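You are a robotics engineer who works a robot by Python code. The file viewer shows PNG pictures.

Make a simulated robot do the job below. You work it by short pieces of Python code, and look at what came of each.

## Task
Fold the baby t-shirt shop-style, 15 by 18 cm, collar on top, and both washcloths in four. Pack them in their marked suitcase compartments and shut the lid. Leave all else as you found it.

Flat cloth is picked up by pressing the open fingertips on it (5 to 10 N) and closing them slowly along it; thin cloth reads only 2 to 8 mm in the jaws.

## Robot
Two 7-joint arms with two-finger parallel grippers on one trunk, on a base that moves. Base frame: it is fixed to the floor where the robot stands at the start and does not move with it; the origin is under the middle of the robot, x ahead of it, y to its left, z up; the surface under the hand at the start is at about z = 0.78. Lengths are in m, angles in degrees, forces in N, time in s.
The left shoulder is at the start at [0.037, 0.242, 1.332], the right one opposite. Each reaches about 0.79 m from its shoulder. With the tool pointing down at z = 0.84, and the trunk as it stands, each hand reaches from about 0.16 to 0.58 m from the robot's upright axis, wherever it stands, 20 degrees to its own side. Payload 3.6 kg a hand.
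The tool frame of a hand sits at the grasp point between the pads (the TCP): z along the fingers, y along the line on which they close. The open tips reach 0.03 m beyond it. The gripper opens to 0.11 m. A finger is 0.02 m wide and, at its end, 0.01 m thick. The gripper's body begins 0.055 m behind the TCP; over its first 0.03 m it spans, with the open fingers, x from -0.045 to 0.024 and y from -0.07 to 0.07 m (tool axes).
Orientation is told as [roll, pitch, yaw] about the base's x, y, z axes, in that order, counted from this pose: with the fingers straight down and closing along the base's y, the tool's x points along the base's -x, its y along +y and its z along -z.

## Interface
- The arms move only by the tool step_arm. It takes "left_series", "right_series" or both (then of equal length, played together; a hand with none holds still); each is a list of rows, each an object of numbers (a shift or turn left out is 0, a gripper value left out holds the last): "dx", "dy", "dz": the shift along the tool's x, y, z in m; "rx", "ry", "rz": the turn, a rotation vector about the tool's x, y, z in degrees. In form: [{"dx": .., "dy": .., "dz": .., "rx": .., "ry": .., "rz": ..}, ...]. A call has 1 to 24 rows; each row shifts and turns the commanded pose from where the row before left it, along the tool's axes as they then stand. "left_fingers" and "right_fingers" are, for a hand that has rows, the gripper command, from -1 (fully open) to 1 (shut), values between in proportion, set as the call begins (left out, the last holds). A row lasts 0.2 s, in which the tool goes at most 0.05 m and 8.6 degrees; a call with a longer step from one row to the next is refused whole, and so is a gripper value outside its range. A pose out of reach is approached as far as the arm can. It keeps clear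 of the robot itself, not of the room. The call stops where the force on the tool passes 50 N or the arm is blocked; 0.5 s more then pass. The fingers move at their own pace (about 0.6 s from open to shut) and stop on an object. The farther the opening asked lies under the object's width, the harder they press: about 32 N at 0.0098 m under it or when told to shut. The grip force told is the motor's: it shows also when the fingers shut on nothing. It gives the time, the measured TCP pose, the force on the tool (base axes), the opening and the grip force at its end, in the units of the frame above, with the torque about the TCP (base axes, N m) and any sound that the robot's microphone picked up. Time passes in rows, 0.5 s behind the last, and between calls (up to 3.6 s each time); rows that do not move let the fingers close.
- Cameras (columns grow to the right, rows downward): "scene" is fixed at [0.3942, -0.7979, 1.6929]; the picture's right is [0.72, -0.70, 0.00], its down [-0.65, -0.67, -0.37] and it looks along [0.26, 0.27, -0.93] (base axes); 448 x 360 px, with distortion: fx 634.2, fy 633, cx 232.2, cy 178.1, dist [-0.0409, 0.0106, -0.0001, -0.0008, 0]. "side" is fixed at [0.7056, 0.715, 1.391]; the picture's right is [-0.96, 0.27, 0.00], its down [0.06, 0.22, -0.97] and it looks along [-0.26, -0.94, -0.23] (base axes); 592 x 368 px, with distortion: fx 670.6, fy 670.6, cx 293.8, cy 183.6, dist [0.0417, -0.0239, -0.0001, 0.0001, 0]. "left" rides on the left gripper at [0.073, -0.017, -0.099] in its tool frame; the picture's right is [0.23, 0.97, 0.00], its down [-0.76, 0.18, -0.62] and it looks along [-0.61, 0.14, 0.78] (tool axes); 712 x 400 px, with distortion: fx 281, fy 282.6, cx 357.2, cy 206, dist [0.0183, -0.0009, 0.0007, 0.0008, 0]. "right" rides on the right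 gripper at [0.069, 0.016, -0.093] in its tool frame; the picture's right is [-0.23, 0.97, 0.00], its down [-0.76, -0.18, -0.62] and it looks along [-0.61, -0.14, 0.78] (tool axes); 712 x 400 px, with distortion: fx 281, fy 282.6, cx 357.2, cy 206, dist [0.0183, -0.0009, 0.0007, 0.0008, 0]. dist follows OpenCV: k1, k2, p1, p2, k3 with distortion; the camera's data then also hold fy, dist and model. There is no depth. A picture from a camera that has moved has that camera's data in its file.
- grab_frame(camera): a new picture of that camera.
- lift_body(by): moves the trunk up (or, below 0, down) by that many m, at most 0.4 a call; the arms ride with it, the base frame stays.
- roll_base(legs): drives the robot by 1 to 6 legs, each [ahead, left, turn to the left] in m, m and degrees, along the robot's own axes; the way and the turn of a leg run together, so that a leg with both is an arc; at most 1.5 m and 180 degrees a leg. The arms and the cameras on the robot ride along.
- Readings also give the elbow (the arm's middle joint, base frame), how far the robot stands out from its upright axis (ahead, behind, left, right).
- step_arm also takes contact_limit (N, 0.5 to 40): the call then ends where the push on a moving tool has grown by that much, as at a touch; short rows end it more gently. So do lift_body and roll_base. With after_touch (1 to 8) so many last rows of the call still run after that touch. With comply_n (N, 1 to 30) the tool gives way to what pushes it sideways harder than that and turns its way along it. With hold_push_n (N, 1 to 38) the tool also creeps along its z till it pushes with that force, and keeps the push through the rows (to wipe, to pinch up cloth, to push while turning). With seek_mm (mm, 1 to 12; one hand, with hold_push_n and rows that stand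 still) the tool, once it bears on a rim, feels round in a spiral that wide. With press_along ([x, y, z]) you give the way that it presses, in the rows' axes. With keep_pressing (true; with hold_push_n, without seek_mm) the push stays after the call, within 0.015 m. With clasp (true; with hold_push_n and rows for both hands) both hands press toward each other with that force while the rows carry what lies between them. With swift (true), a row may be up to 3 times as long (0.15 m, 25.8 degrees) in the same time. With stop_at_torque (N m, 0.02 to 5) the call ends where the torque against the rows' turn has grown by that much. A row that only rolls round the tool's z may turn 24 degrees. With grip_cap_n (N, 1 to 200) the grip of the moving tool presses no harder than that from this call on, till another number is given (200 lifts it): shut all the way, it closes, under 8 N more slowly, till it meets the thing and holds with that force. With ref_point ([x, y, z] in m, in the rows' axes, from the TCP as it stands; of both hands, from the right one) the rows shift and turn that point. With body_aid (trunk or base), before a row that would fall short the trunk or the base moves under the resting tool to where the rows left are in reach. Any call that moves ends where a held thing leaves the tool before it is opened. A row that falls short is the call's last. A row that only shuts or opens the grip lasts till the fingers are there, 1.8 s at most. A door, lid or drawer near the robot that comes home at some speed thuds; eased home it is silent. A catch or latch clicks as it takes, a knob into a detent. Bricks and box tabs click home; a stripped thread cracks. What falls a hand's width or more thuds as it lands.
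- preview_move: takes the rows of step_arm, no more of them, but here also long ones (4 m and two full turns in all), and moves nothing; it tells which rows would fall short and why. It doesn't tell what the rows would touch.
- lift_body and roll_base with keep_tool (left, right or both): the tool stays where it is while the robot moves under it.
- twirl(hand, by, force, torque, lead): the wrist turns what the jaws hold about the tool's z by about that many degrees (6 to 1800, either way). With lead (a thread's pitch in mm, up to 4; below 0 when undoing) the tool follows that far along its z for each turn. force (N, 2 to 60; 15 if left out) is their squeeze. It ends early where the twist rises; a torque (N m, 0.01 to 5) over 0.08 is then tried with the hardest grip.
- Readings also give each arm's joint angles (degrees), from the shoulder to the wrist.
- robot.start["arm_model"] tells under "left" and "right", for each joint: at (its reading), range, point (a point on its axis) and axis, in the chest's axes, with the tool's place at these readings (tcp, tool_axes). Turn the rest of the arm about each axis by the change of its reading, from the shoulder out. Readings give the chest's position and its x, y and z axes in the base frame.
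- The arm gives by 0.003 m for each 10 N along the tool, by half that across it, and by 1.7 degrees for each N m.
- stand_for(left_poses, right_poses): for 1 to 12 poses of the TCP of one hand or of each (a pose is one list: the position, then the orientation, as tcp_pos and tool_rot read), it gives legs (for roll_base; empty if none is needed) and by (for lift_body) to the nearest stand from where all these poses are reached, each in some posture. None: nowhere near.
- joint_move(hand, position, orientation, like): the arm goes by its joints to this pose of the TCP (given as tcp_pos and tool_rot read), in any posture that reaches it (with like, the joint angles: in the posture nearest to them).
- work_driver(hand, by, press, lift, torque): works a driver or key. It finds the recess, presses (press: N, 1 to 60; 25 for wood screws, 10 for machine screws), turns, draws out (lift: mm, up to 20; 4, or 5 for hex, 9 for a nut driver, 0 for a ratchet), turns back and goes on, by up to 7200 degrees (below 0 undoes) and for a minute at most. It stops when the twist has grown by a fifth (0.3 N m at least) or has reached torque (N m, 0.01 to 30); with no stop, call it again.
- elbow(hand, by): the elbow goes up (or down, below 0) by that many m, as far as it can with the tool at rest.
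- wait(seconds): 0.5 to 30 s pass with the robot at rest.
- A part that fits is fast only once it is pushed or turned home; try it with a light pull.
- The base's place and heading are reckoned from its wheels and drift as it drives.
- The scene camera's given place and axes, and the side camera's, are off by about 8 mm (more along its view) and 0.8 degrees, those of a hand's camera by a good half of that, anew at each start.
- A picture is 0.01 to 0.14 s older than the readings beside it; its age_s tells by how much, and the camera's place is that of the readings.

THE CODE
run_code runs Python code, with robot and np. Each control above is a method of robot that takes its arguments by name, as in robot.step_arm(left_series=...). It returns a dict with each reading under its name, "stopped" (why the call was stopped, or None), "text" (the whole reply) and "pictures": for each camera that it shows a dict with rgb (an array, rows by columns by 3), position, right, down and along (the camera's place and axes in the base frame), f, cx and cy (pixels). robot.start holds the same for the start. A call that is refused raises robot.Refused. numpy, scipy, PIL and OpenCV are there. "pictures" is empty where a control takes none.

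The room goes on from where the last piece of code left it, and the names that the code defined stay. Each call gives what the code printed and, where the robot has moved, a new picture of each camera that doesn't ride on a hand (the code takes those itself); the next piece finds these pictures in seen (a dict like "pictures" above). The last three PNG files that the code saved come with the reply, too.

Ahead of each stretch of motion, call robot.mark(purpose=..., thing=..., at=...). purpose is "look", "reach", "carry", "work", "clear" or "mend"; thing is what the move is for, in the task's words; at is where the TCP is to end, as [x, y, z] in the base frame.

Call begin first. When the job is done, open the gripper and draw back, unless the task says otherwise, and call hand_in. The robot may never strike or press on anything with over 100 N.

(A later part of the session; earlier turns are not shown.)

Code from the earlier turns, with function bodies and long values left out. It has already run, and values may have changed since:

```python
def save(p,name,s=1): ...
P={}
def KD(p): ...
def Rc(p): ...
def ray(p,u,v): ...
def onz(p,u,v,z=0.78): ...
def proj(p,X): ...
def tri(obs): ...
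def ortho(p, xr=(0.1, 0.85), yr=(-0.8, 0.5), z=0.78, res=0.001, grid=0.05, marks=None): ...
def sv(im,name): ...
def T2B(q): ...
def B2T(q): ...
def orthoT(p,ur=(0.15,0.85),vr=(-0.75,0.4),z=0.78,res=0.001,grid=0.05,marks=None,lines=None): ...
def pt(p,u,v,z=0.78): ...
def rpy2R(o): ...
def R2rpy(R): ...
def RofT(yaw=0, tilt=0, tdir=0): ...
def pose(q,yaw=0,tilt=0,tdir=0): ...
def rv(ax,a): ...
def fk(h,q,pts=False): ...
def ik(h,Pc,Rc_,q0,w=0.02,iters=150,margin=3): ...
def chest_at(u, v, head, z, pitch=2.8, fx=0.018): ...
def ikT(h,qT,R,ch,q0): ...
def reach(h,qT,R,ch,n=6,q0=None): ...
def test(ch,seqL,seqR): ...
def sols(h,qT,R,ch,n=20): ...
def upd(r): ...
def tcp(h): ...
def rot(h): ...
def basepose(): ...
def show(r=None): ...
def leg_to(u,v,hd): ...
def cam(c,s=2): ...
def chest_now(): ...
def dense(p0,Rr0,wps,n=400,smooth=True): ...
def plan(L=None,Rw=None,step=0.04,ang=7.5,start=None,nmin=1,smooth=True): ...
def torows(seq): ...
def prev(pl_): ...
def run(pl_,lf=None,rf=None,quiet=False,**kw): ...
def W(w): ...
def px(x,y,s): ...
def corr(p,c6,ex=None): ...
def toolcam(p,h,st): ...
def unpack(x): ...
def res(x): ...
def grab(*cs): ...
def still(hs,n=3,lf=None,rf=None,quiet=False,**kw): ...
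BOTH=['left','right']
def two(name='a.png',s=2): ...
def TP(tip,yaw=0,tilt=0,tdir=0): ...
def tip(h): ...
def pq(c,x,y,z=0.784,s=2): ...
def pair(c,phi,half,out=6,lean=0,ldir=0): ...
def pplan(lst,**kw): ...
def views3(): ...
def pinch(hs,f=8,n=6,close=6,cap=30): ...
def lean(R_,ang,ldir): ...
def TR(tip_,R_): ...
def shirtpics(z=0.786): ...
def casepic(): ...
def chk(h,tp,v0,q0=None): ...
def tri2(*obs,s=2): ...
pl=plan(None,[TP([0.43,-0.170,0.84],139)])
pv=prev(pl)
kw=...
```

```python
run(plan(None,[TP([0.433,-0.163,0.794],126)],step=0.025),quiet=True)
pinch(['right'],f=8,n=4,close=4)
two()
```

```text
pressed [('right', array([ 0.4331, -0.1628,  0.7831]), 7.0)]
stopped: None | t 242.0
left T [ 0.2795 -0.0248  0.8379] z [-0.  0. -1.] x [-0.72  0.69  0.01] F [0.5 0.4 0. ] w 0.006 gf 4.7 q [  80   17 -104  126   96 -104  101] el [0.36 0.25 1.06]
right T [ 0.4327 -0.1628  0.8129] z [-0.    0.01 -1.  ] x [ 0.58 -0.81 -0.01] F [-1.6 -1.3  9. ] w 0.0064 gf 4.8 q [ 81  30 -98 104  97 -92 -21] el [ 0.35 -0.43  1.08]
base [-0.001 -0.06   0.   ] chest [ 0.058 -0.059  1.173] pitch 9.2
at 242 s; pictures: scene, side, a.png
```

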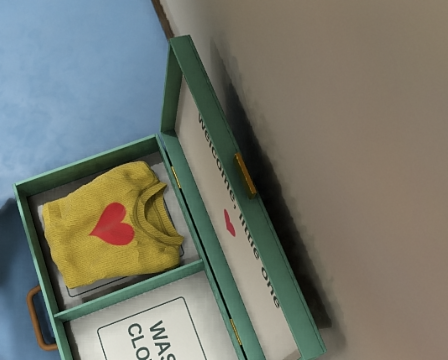

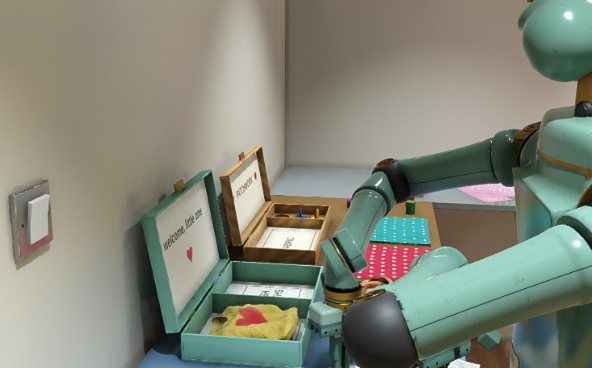

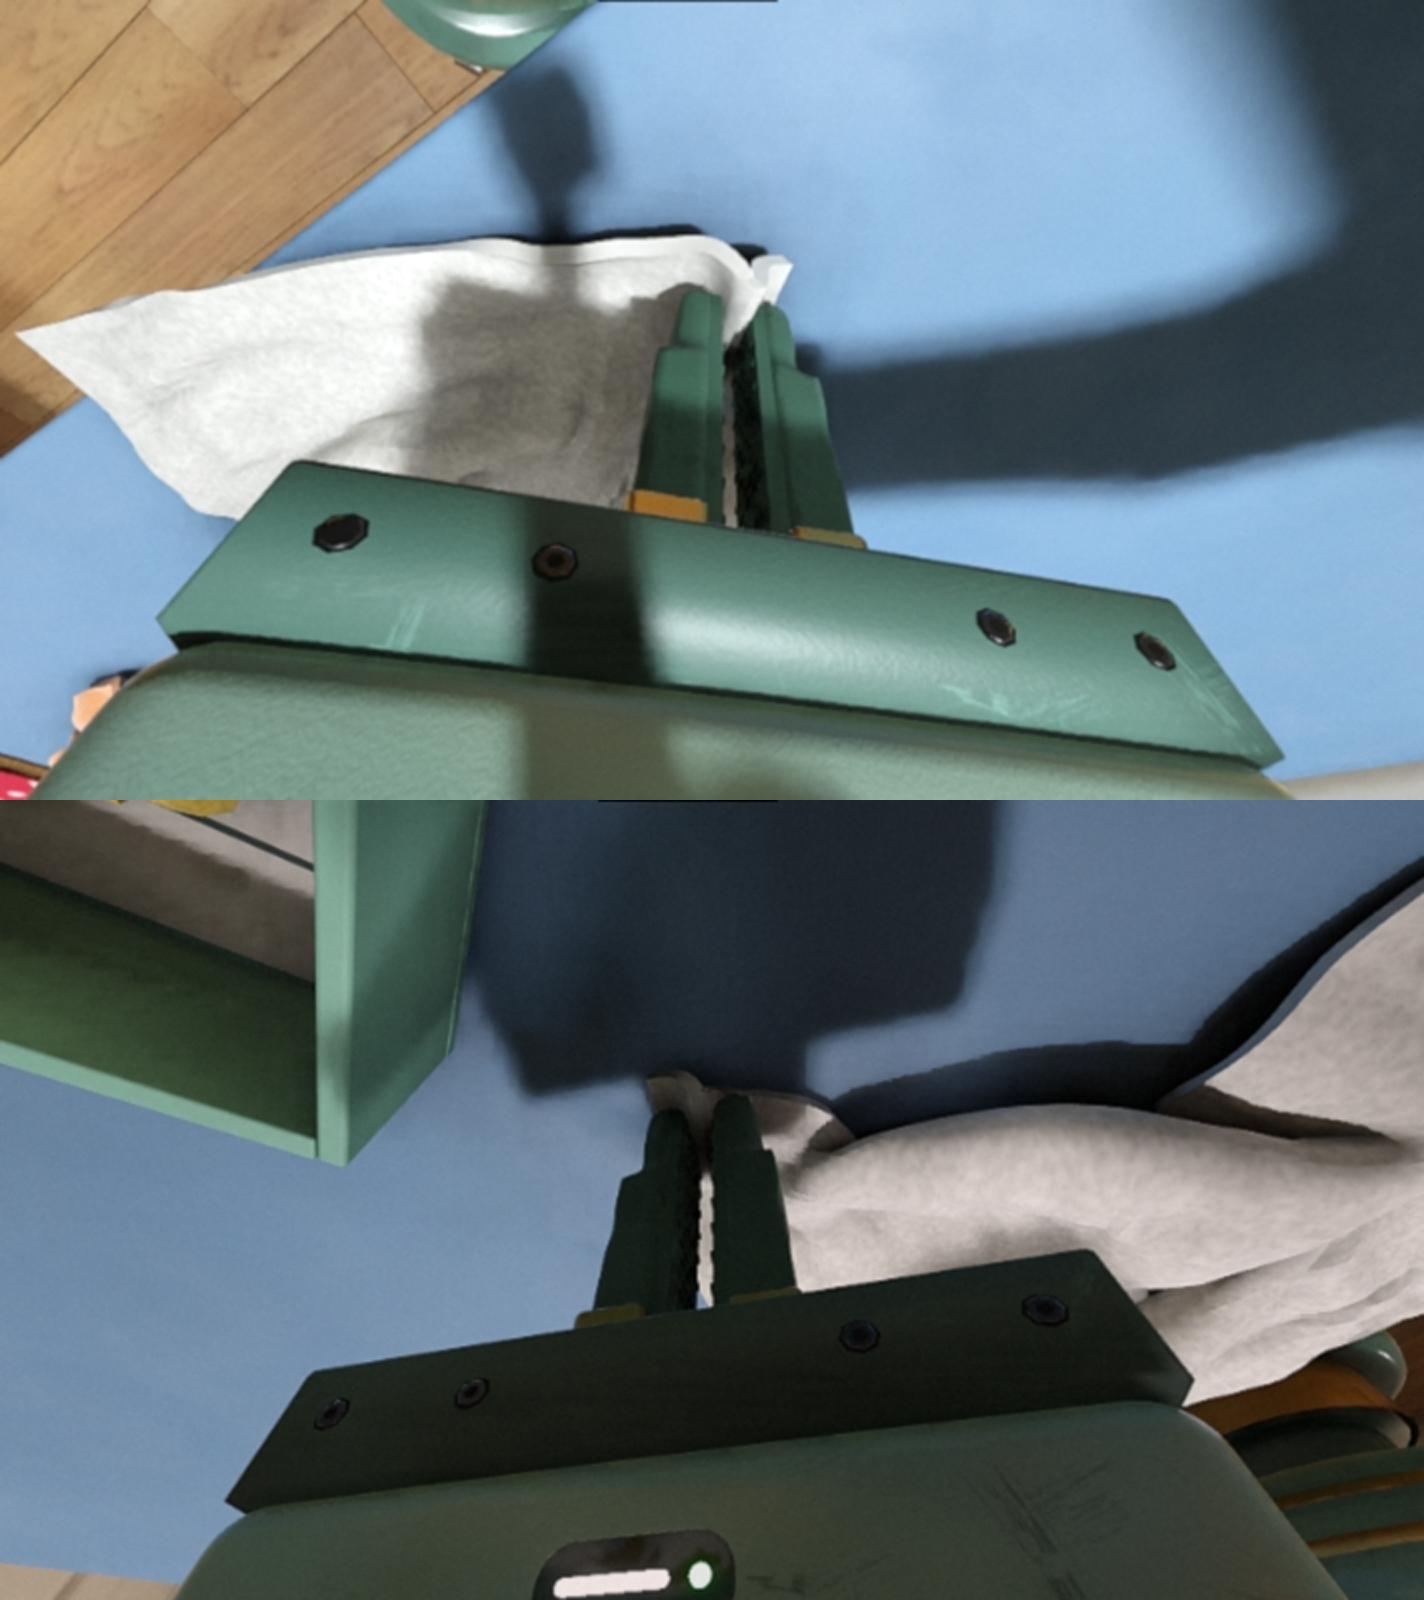

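```python
robot.mark(purpose='work',thing='spread grey washcloth',at=list(T2B([0.51,0.105,1.055])))
pl=pplan([([0.375,-0.085,0.86],128,0.1035,0),([0.44,-0.04,0.96],105,0.1035,0),([0.51,0.0,1.025],90,0.1035,0,8,0)],step=0.03)
pv=prev(pl)
if 'every row' in pv['text']:
    run(pl,lf=1,rf=1)
    views3()
```

```text
preview 12 rows: every row is in reach
stopped: None | t 244.9
left T [0.5059 0.1043 1.0551] z [ 0.14  0.   -0.99] x [0. 1. 0.] F [ 0.1  0.2 -0.4] w 0.006 gf 5.0 q [ 100   37  -77  104  129 -124   19] el [0.34 0.35 1.18]
right T [ 0.5053 -0.1026  1.0518] z [ 0.15 -0.   -0.99] x [ 0. -1.  0.] F [ 0.1  0.1 -0.2] w 0.006 gf 3.5 q [ 115   19  -97   94  128 -103   17] el [ 0.37 -0.37  1.25]
base [-0.001 -0.06   0.   ] chest [ 0.059 -0.059  1.173] pitch 9.3
at 246 s; pictures: scene, side, a.png, b.png
```

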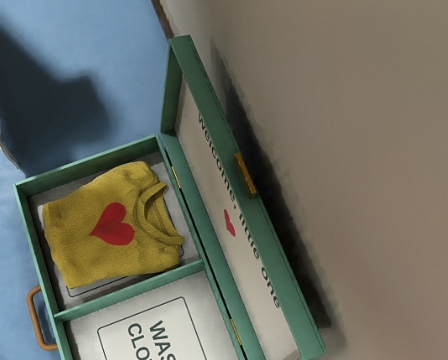

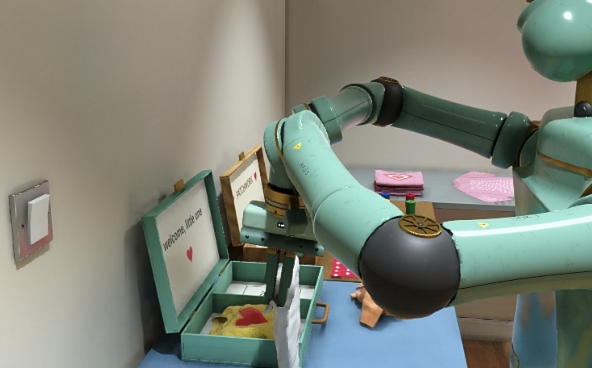

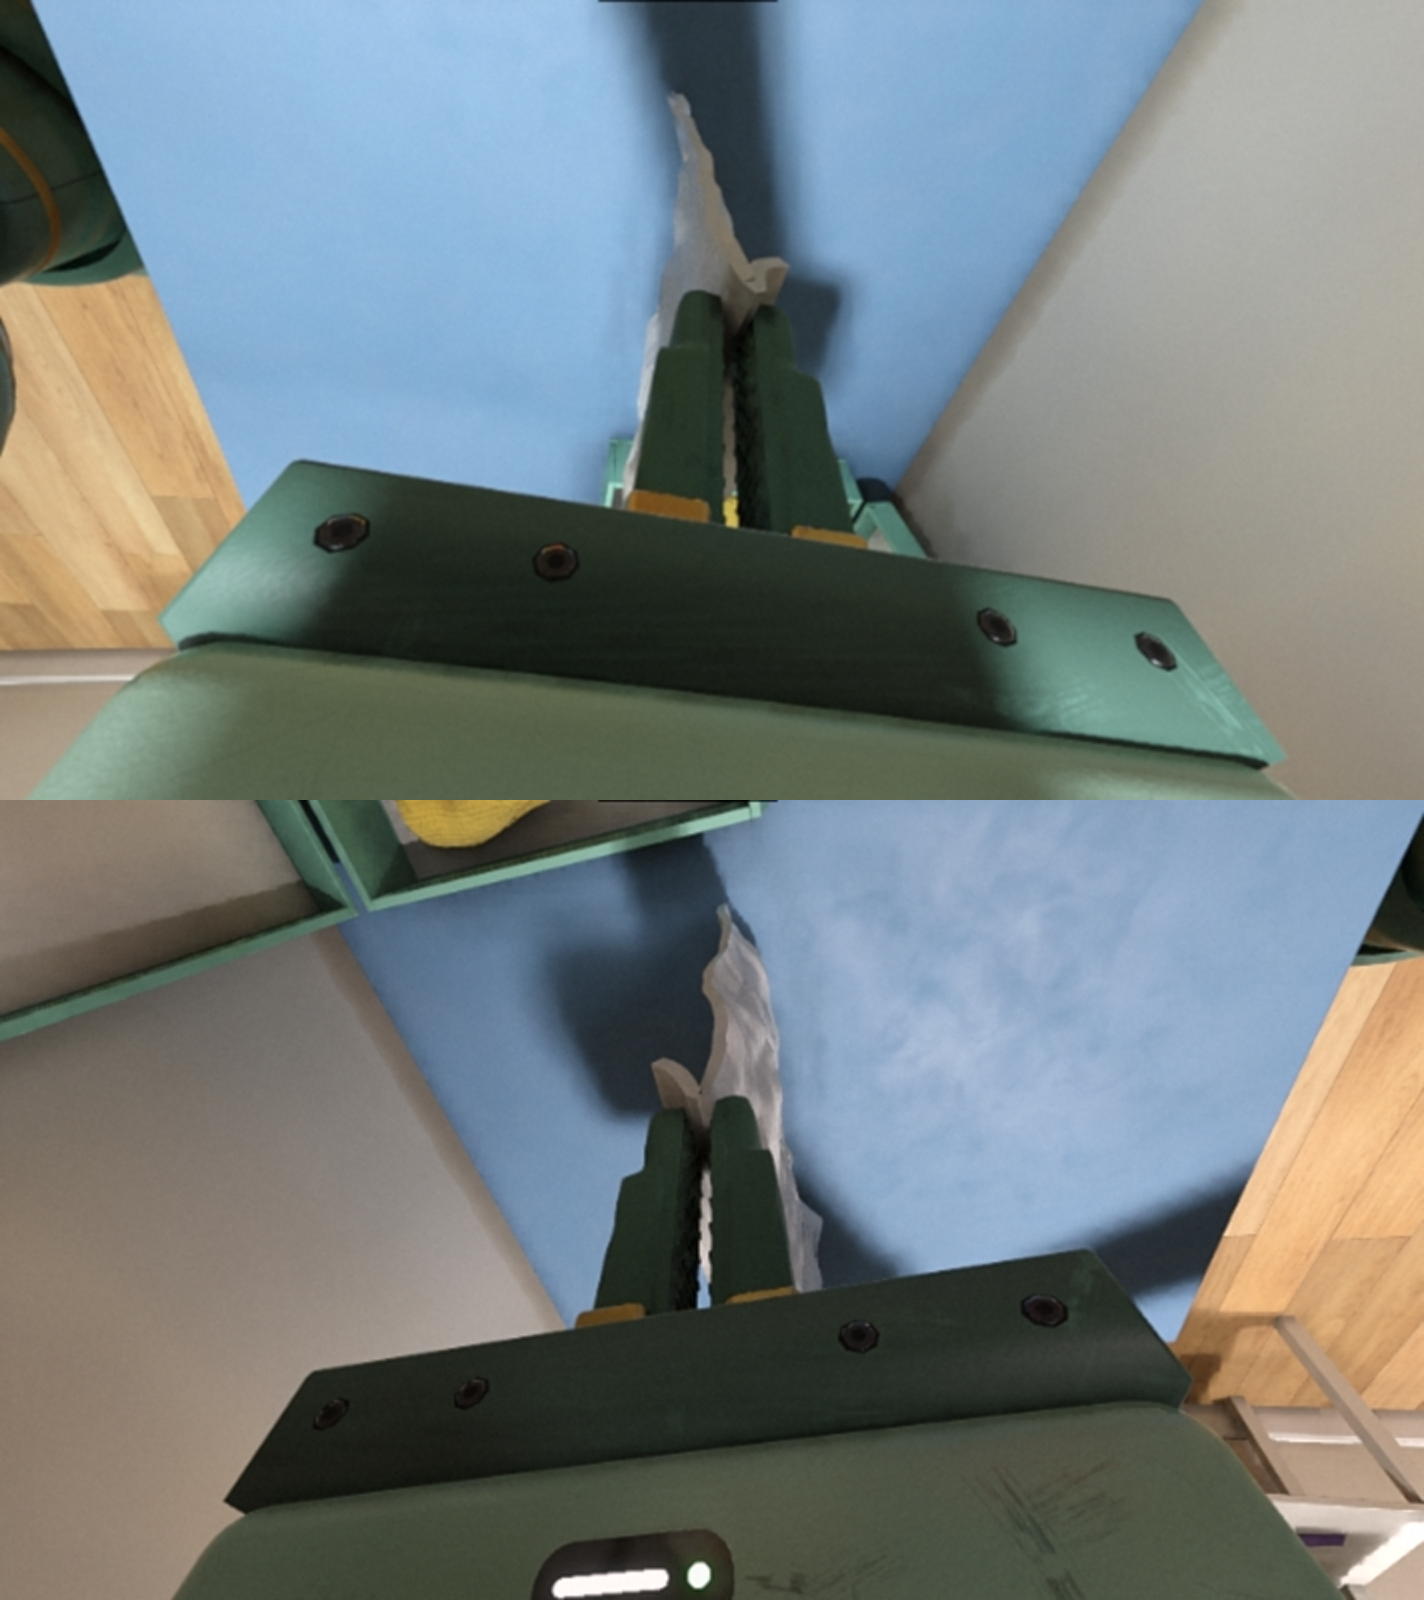

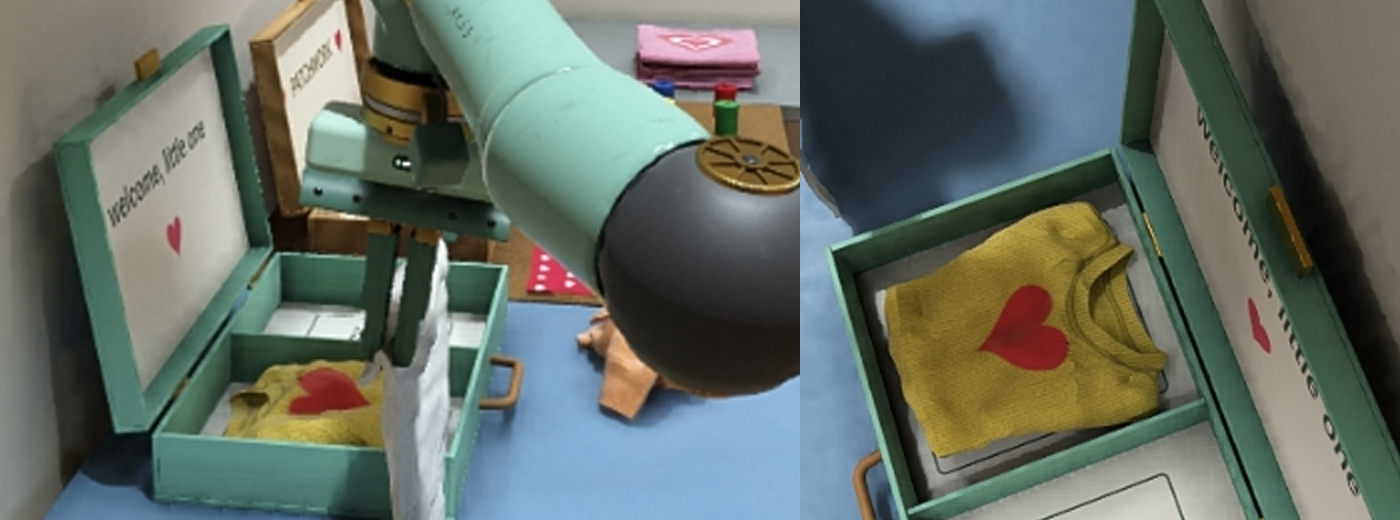

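```python
print('R bottom',tri2(('right',724,107),('scene',38,336)))
print('L bottom',tri2(('left',678,95),('right',822,420)))
for z in [0.78,0.79,0.80,0.81,0.82]: print(z,pq('left',678,95,z),pq('right',724,107,z))
print(tip('left'),tip('right'))
```

```text
R bottom (array([ 0.5208, -0.1266,  0.8279]), array([0.0092, 0.0092]))
L bottom (array([0.5075, 0.1164, 0.8102]), array([0.0052, 0.0052]))
0.78 [0.5162 0.1112 0.78  ] [ 0.5357 -0.1108  0.78  ]
0.79 [0.515  0.1129 0.79  ] [ 0.534  -0.1126  0.79  ]
0.8 [0.5139 0.1146 0.8   ] [ 0.5322 -0.1145  0.8   ]
0.81 [0.5127 0.1163 0.81  ] [ 0.5304 -0.1163  0.81  ]
0.82 [0.5116 0.118  0.82  ] [ 0.5286 -0.1182  0.82  ]
[0.5100315  0.10443194 1.0253849 ] [ 0.50967851 -0.10268709  1.02212188]
at 246 s; pictures: none, as the robot has not moved
```

```python
robot.mark(purpose='work',thing='fold grey washcloth in half',at=list(T2B([0.45,0.105,0.845])))
h=0.1035
pl=pplan([([0.495,0,0.99],90,h,0,6,0),([0.445,0,0.945],90,h,0,3,0),([0.39,0,0.90],90,h,0,0,0),([0.355,0,0.878],90,h,0,0,0)],step=0.02)
pv=prev(pl)
if 'every row' in pv['text']:
    run(pl,lf=1,rf=1)
    views3()
    kw=dict(ur=(0.3,0.6),vr=(-0.16,0.16),res=0.0005,grid=0.02)
    sv(np.hstack([orthoT(P['left'],z=0.785,**kw),orthoT(P['right'],z=0.785,**kw)]),'c.png')
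```

```text
preview 11 rows: every row is in reach
stopped: None | t 248.5
left T [0.3554 0.1021 0.9074] z [ 0. -0. -1.] x [-0.  1. -0.] F [ 0.2  0.4 -0.2] w 0.006 gf 4.1 q [  80   46  -84  132  111 -113   33] el [0.3  0.39 1.09]
right T [ 0.3541 -0.1037  0.9089] z [-0. -0. -1.] x [-0. -1.  0.] F [ 0.1  0.2 -0.1] w 0.0058 gf 3.5 q [ 102   20 -106  121  111  -90   38] el [ 0.38 -0.38  1.17]
base [-0.001 -0.06   0.   ] chest [ 0.059 -0.059  1.171] pitch 9.3
at 249 s; pictures: scene, side, a.png, b.png, c.png
```

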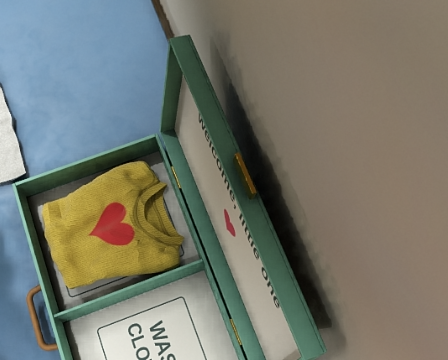

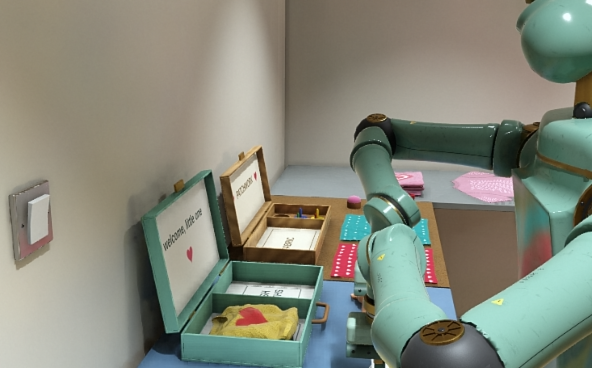

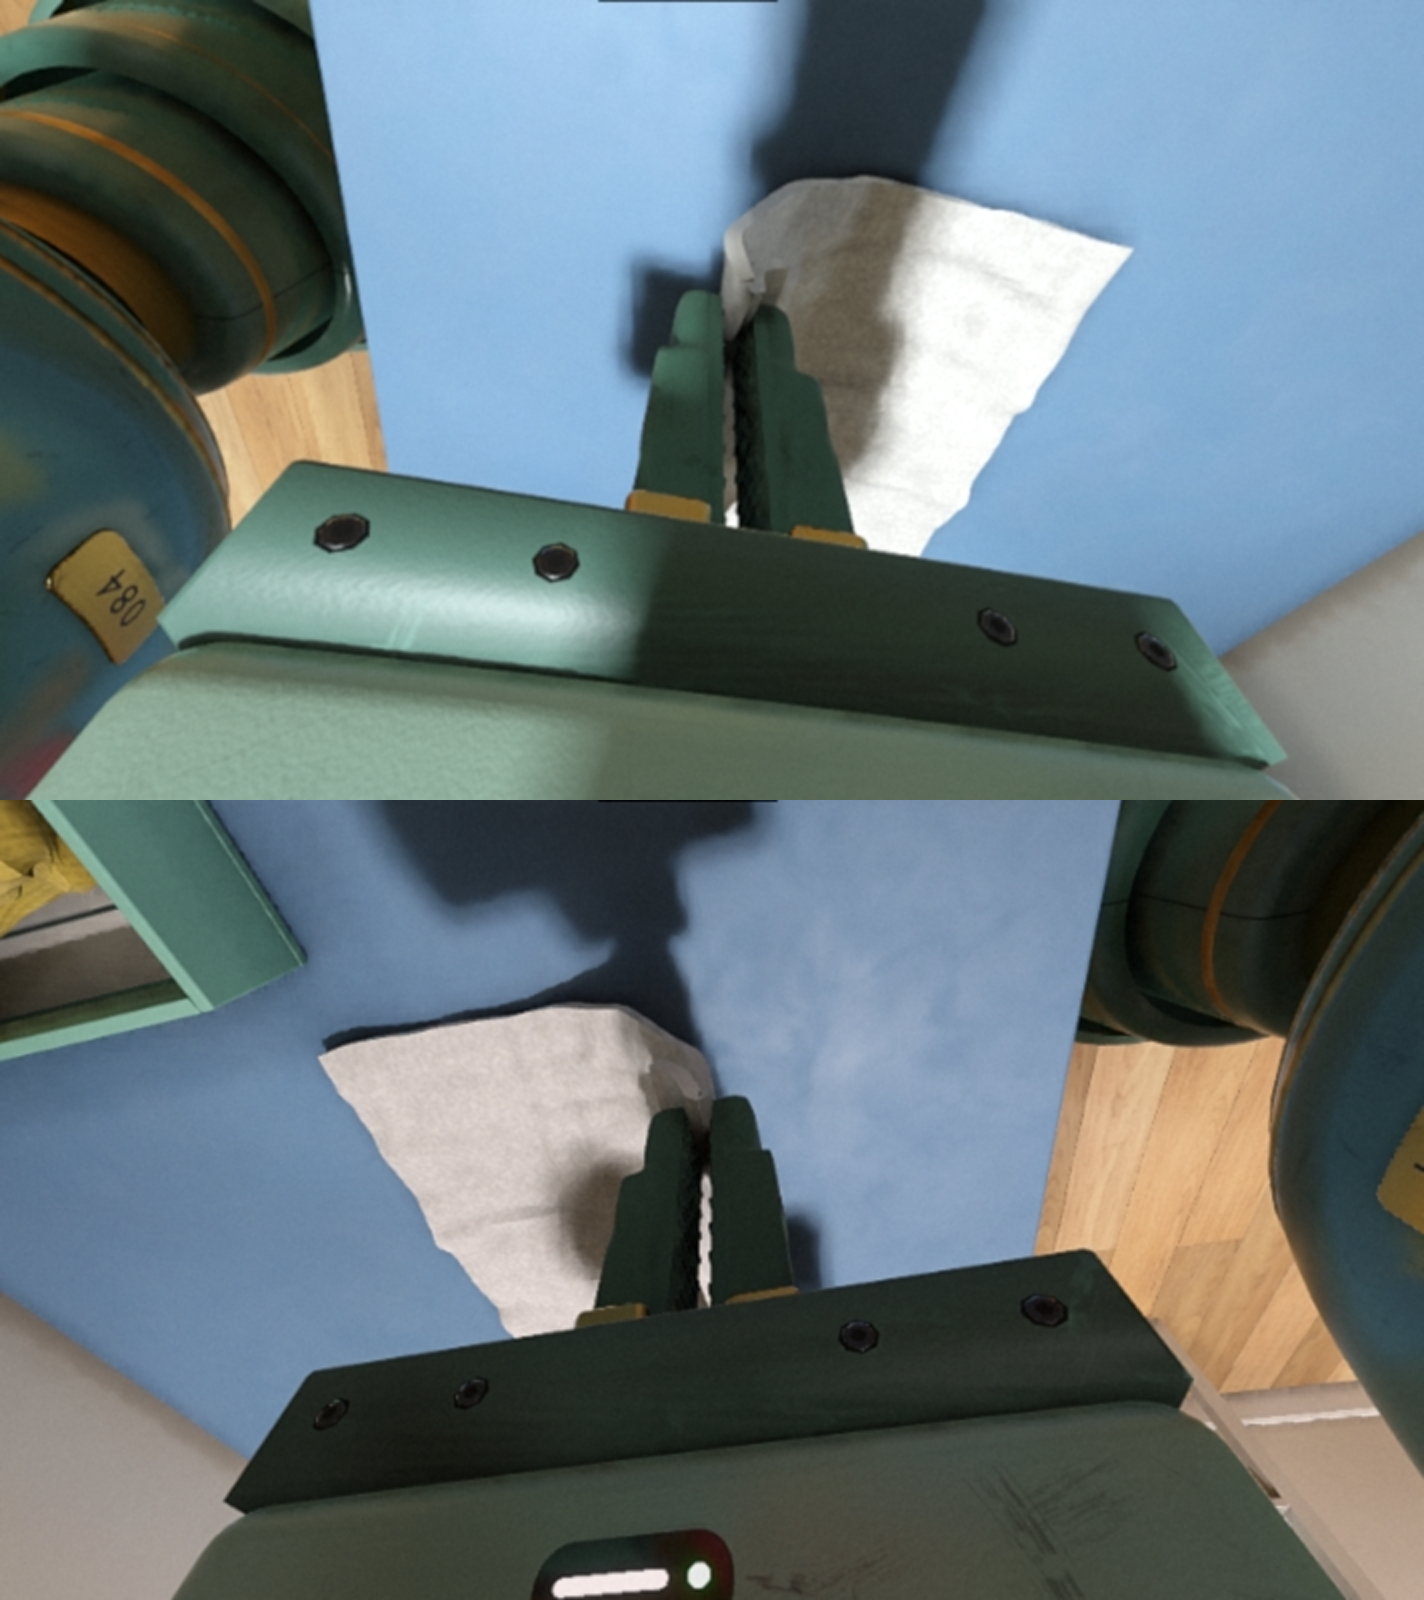

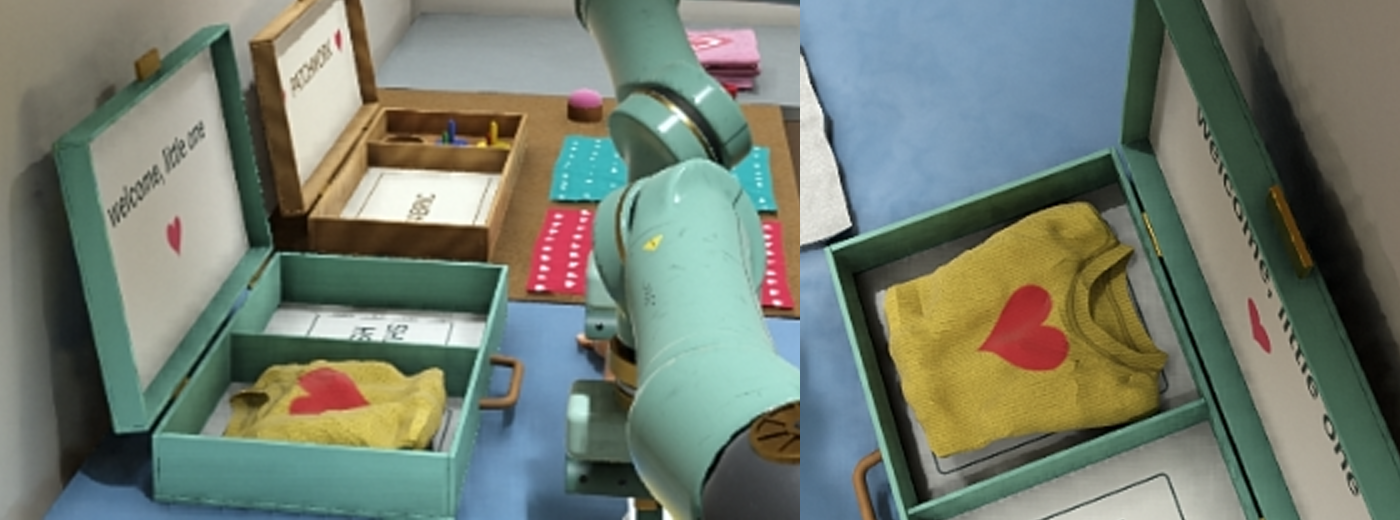

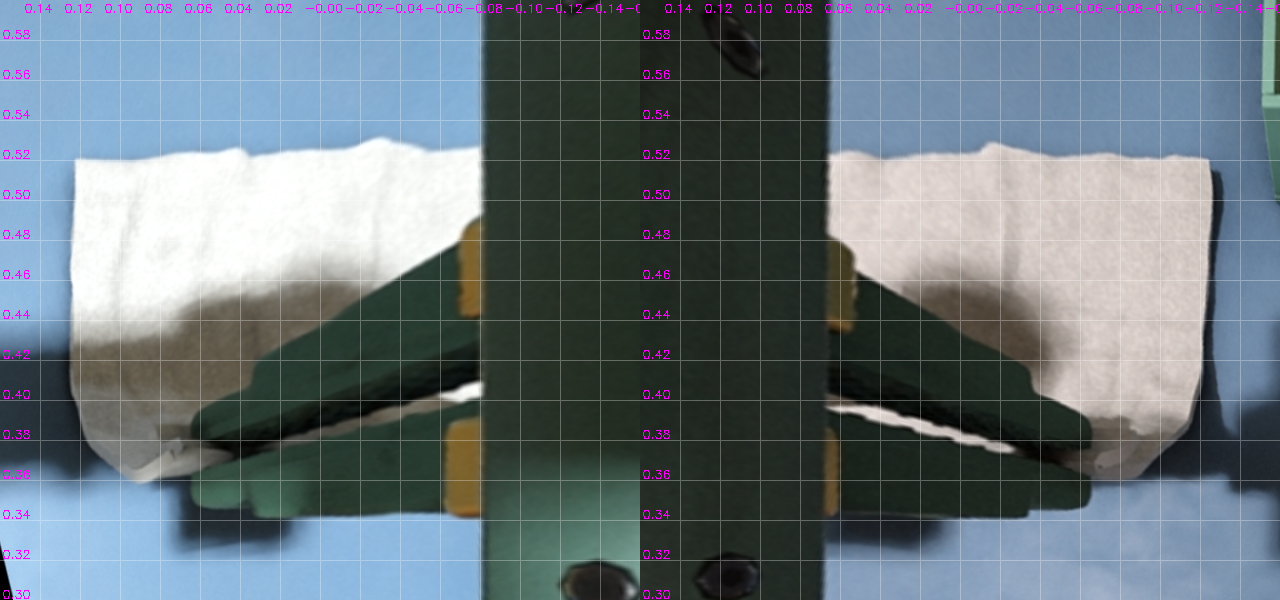

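```python
pl=pplan([([0.40,0,0.88],90,h,0,5,0),([0.445,0,0.862],90,h,0,13,0),([0.475,0,0.833],90,h,0,20,0),([0.488,0,0.806],90,h,0,24,0)],step=0.02)
pv=prev(pl)
if 'every row' in pv['text']:
    run(pl,lf=1,rf=1)
    views3()
    kw=dict(ur=(0.3,0.6),vr=(-0.16,0.16),res=0.0005,grid=0.02)
    sv(np.hstack([orthoT(P['left'],z=0.79,**kw),orthoT(P['right'],z=0.79,**kw)]),'c.png')
```

```text
preview 8 rows: every row is in reach
stopped: None | t 251.0
left T [0.4754 0.104  0.8338] z [ 0.4  -0.   -0.91] x [0.01 1.   0.  ] F [ 0.3  0.1 -0.4] w 0.006 gf 4.2 q [ 64  42 -80 116  68 -98  14] el [0.29 0.37 1.03]
right T [ 0.4761 -0.1033  0.8332] z [ 0.41  0.   -0.91] x [-0. -1. -0.] F [ 0.1  0.3 -0.1] w 0.004 gf 31.9 q [  91   18 -111  106   75  -86   35] el [ 0.38 -0.37  1.11]
base [-0.001 -0.06   0.   ] chest [ 0.059 -0.059  1.172] pitch 9.3
at 251 s; pictures: scene, side, a.png, b.png, c.png
```

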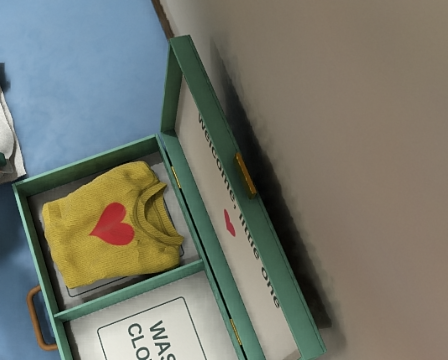

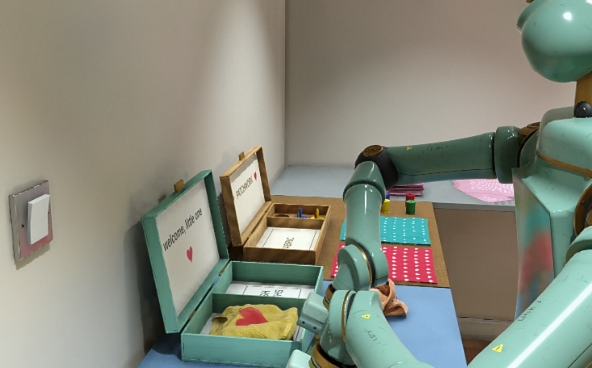

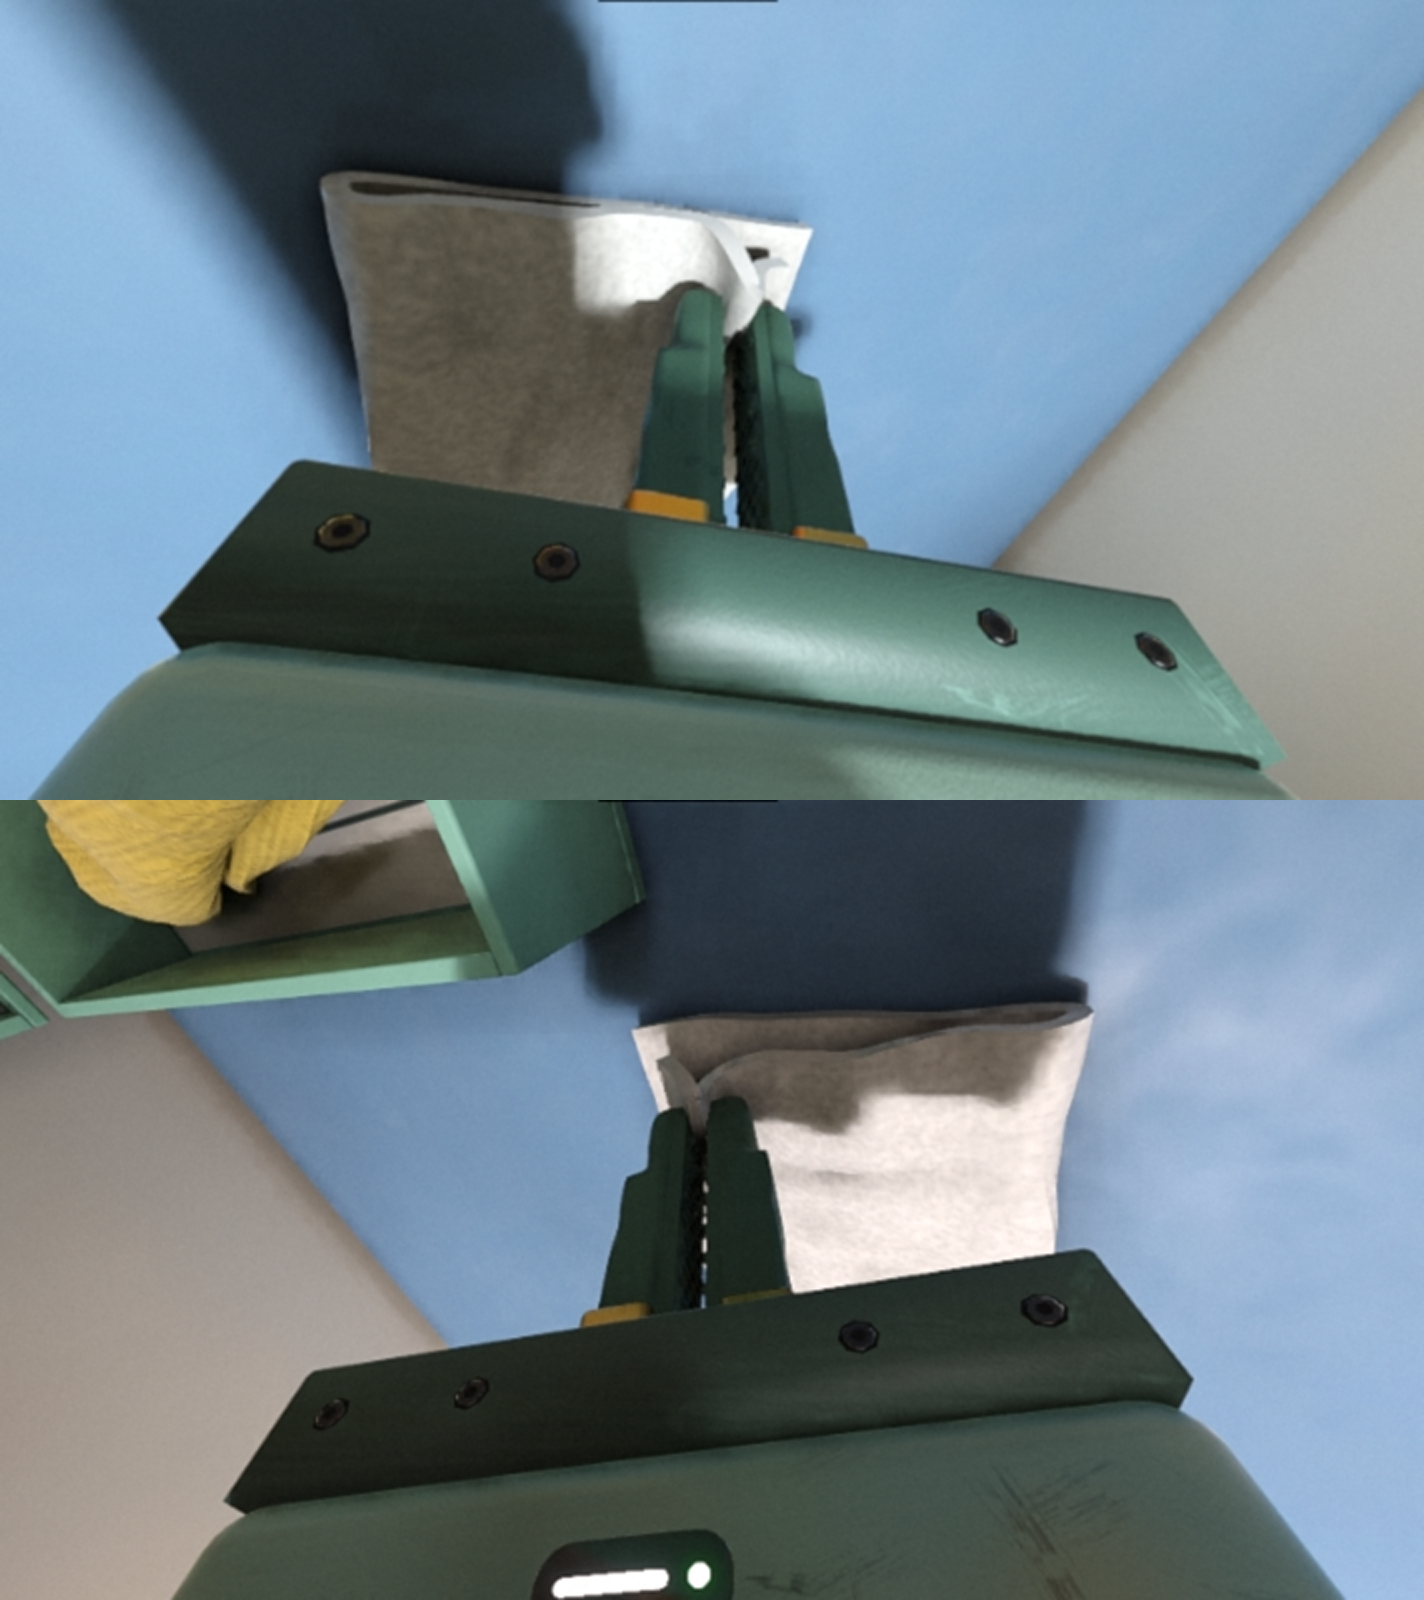

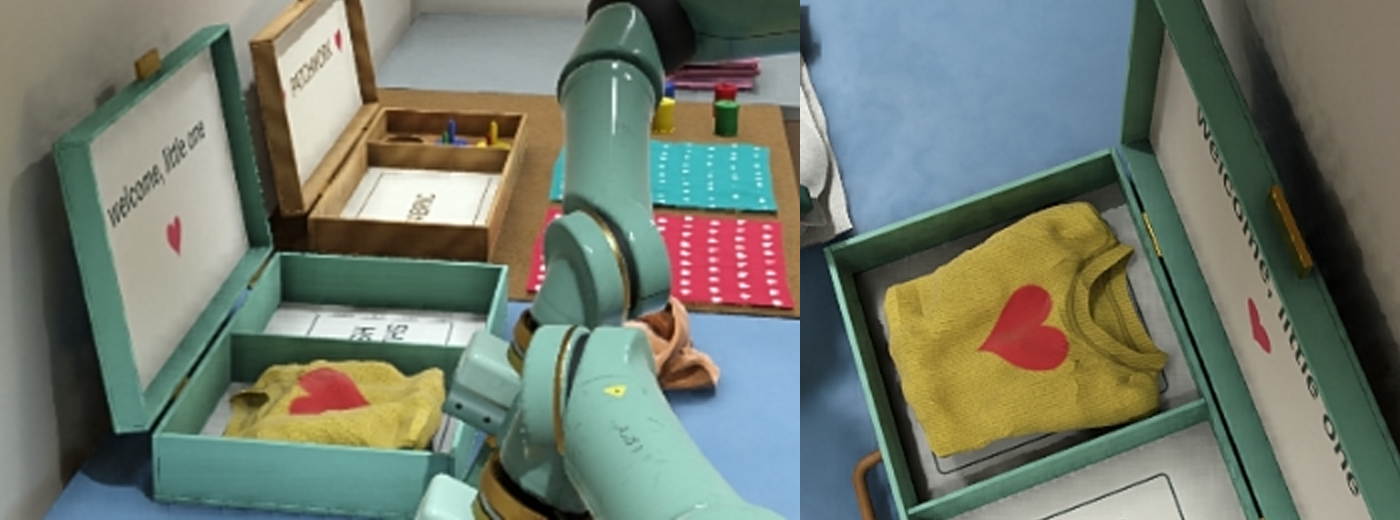

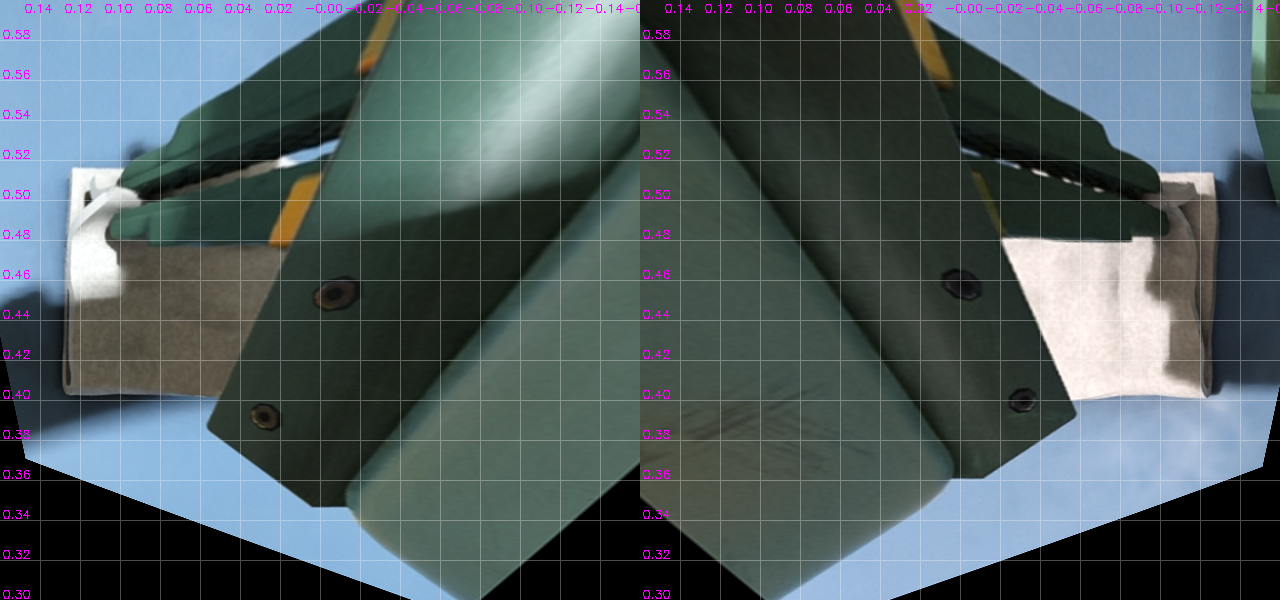

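```python
robot.mark(purpose='clear',thing='grey washcloth',at=list(T2B([0.47,0.104,0.89])))
still(BOTH,2,lf=W(0.04),rf=W(0.04),quiet=True)
run(pplan([([0.484,0,0.825],90,h,0,22,0),([0.475,0,0.875],90,h,0,12,0)],step=0.025),quiet=True)
two()
kw=dict(ur=(0.34,0.58),vr=(-0.16,0.16),res=0.0005,grid=0.02)
sv(np.hstack([orthoT(P['left'],z=0.79,**kw),orthoT(P['right'],z=0.79,**kw)]),'c.png')
for ph in [180,0]:
    print(ph)
    pl=pplan([([0.465,0,0.875],(90+ph)/2,0.08,5),([0.463,0,0.84],ph,0.046,10),([0.463,0,0.785],ph,0.046,10)])
    pv=prev(pl)
```

```text
180
preview 14 rows: every row is in reach
0
preview 14 rows: every row is in reach
at 253 s; pictures: scene, side, a.png, c.png
```

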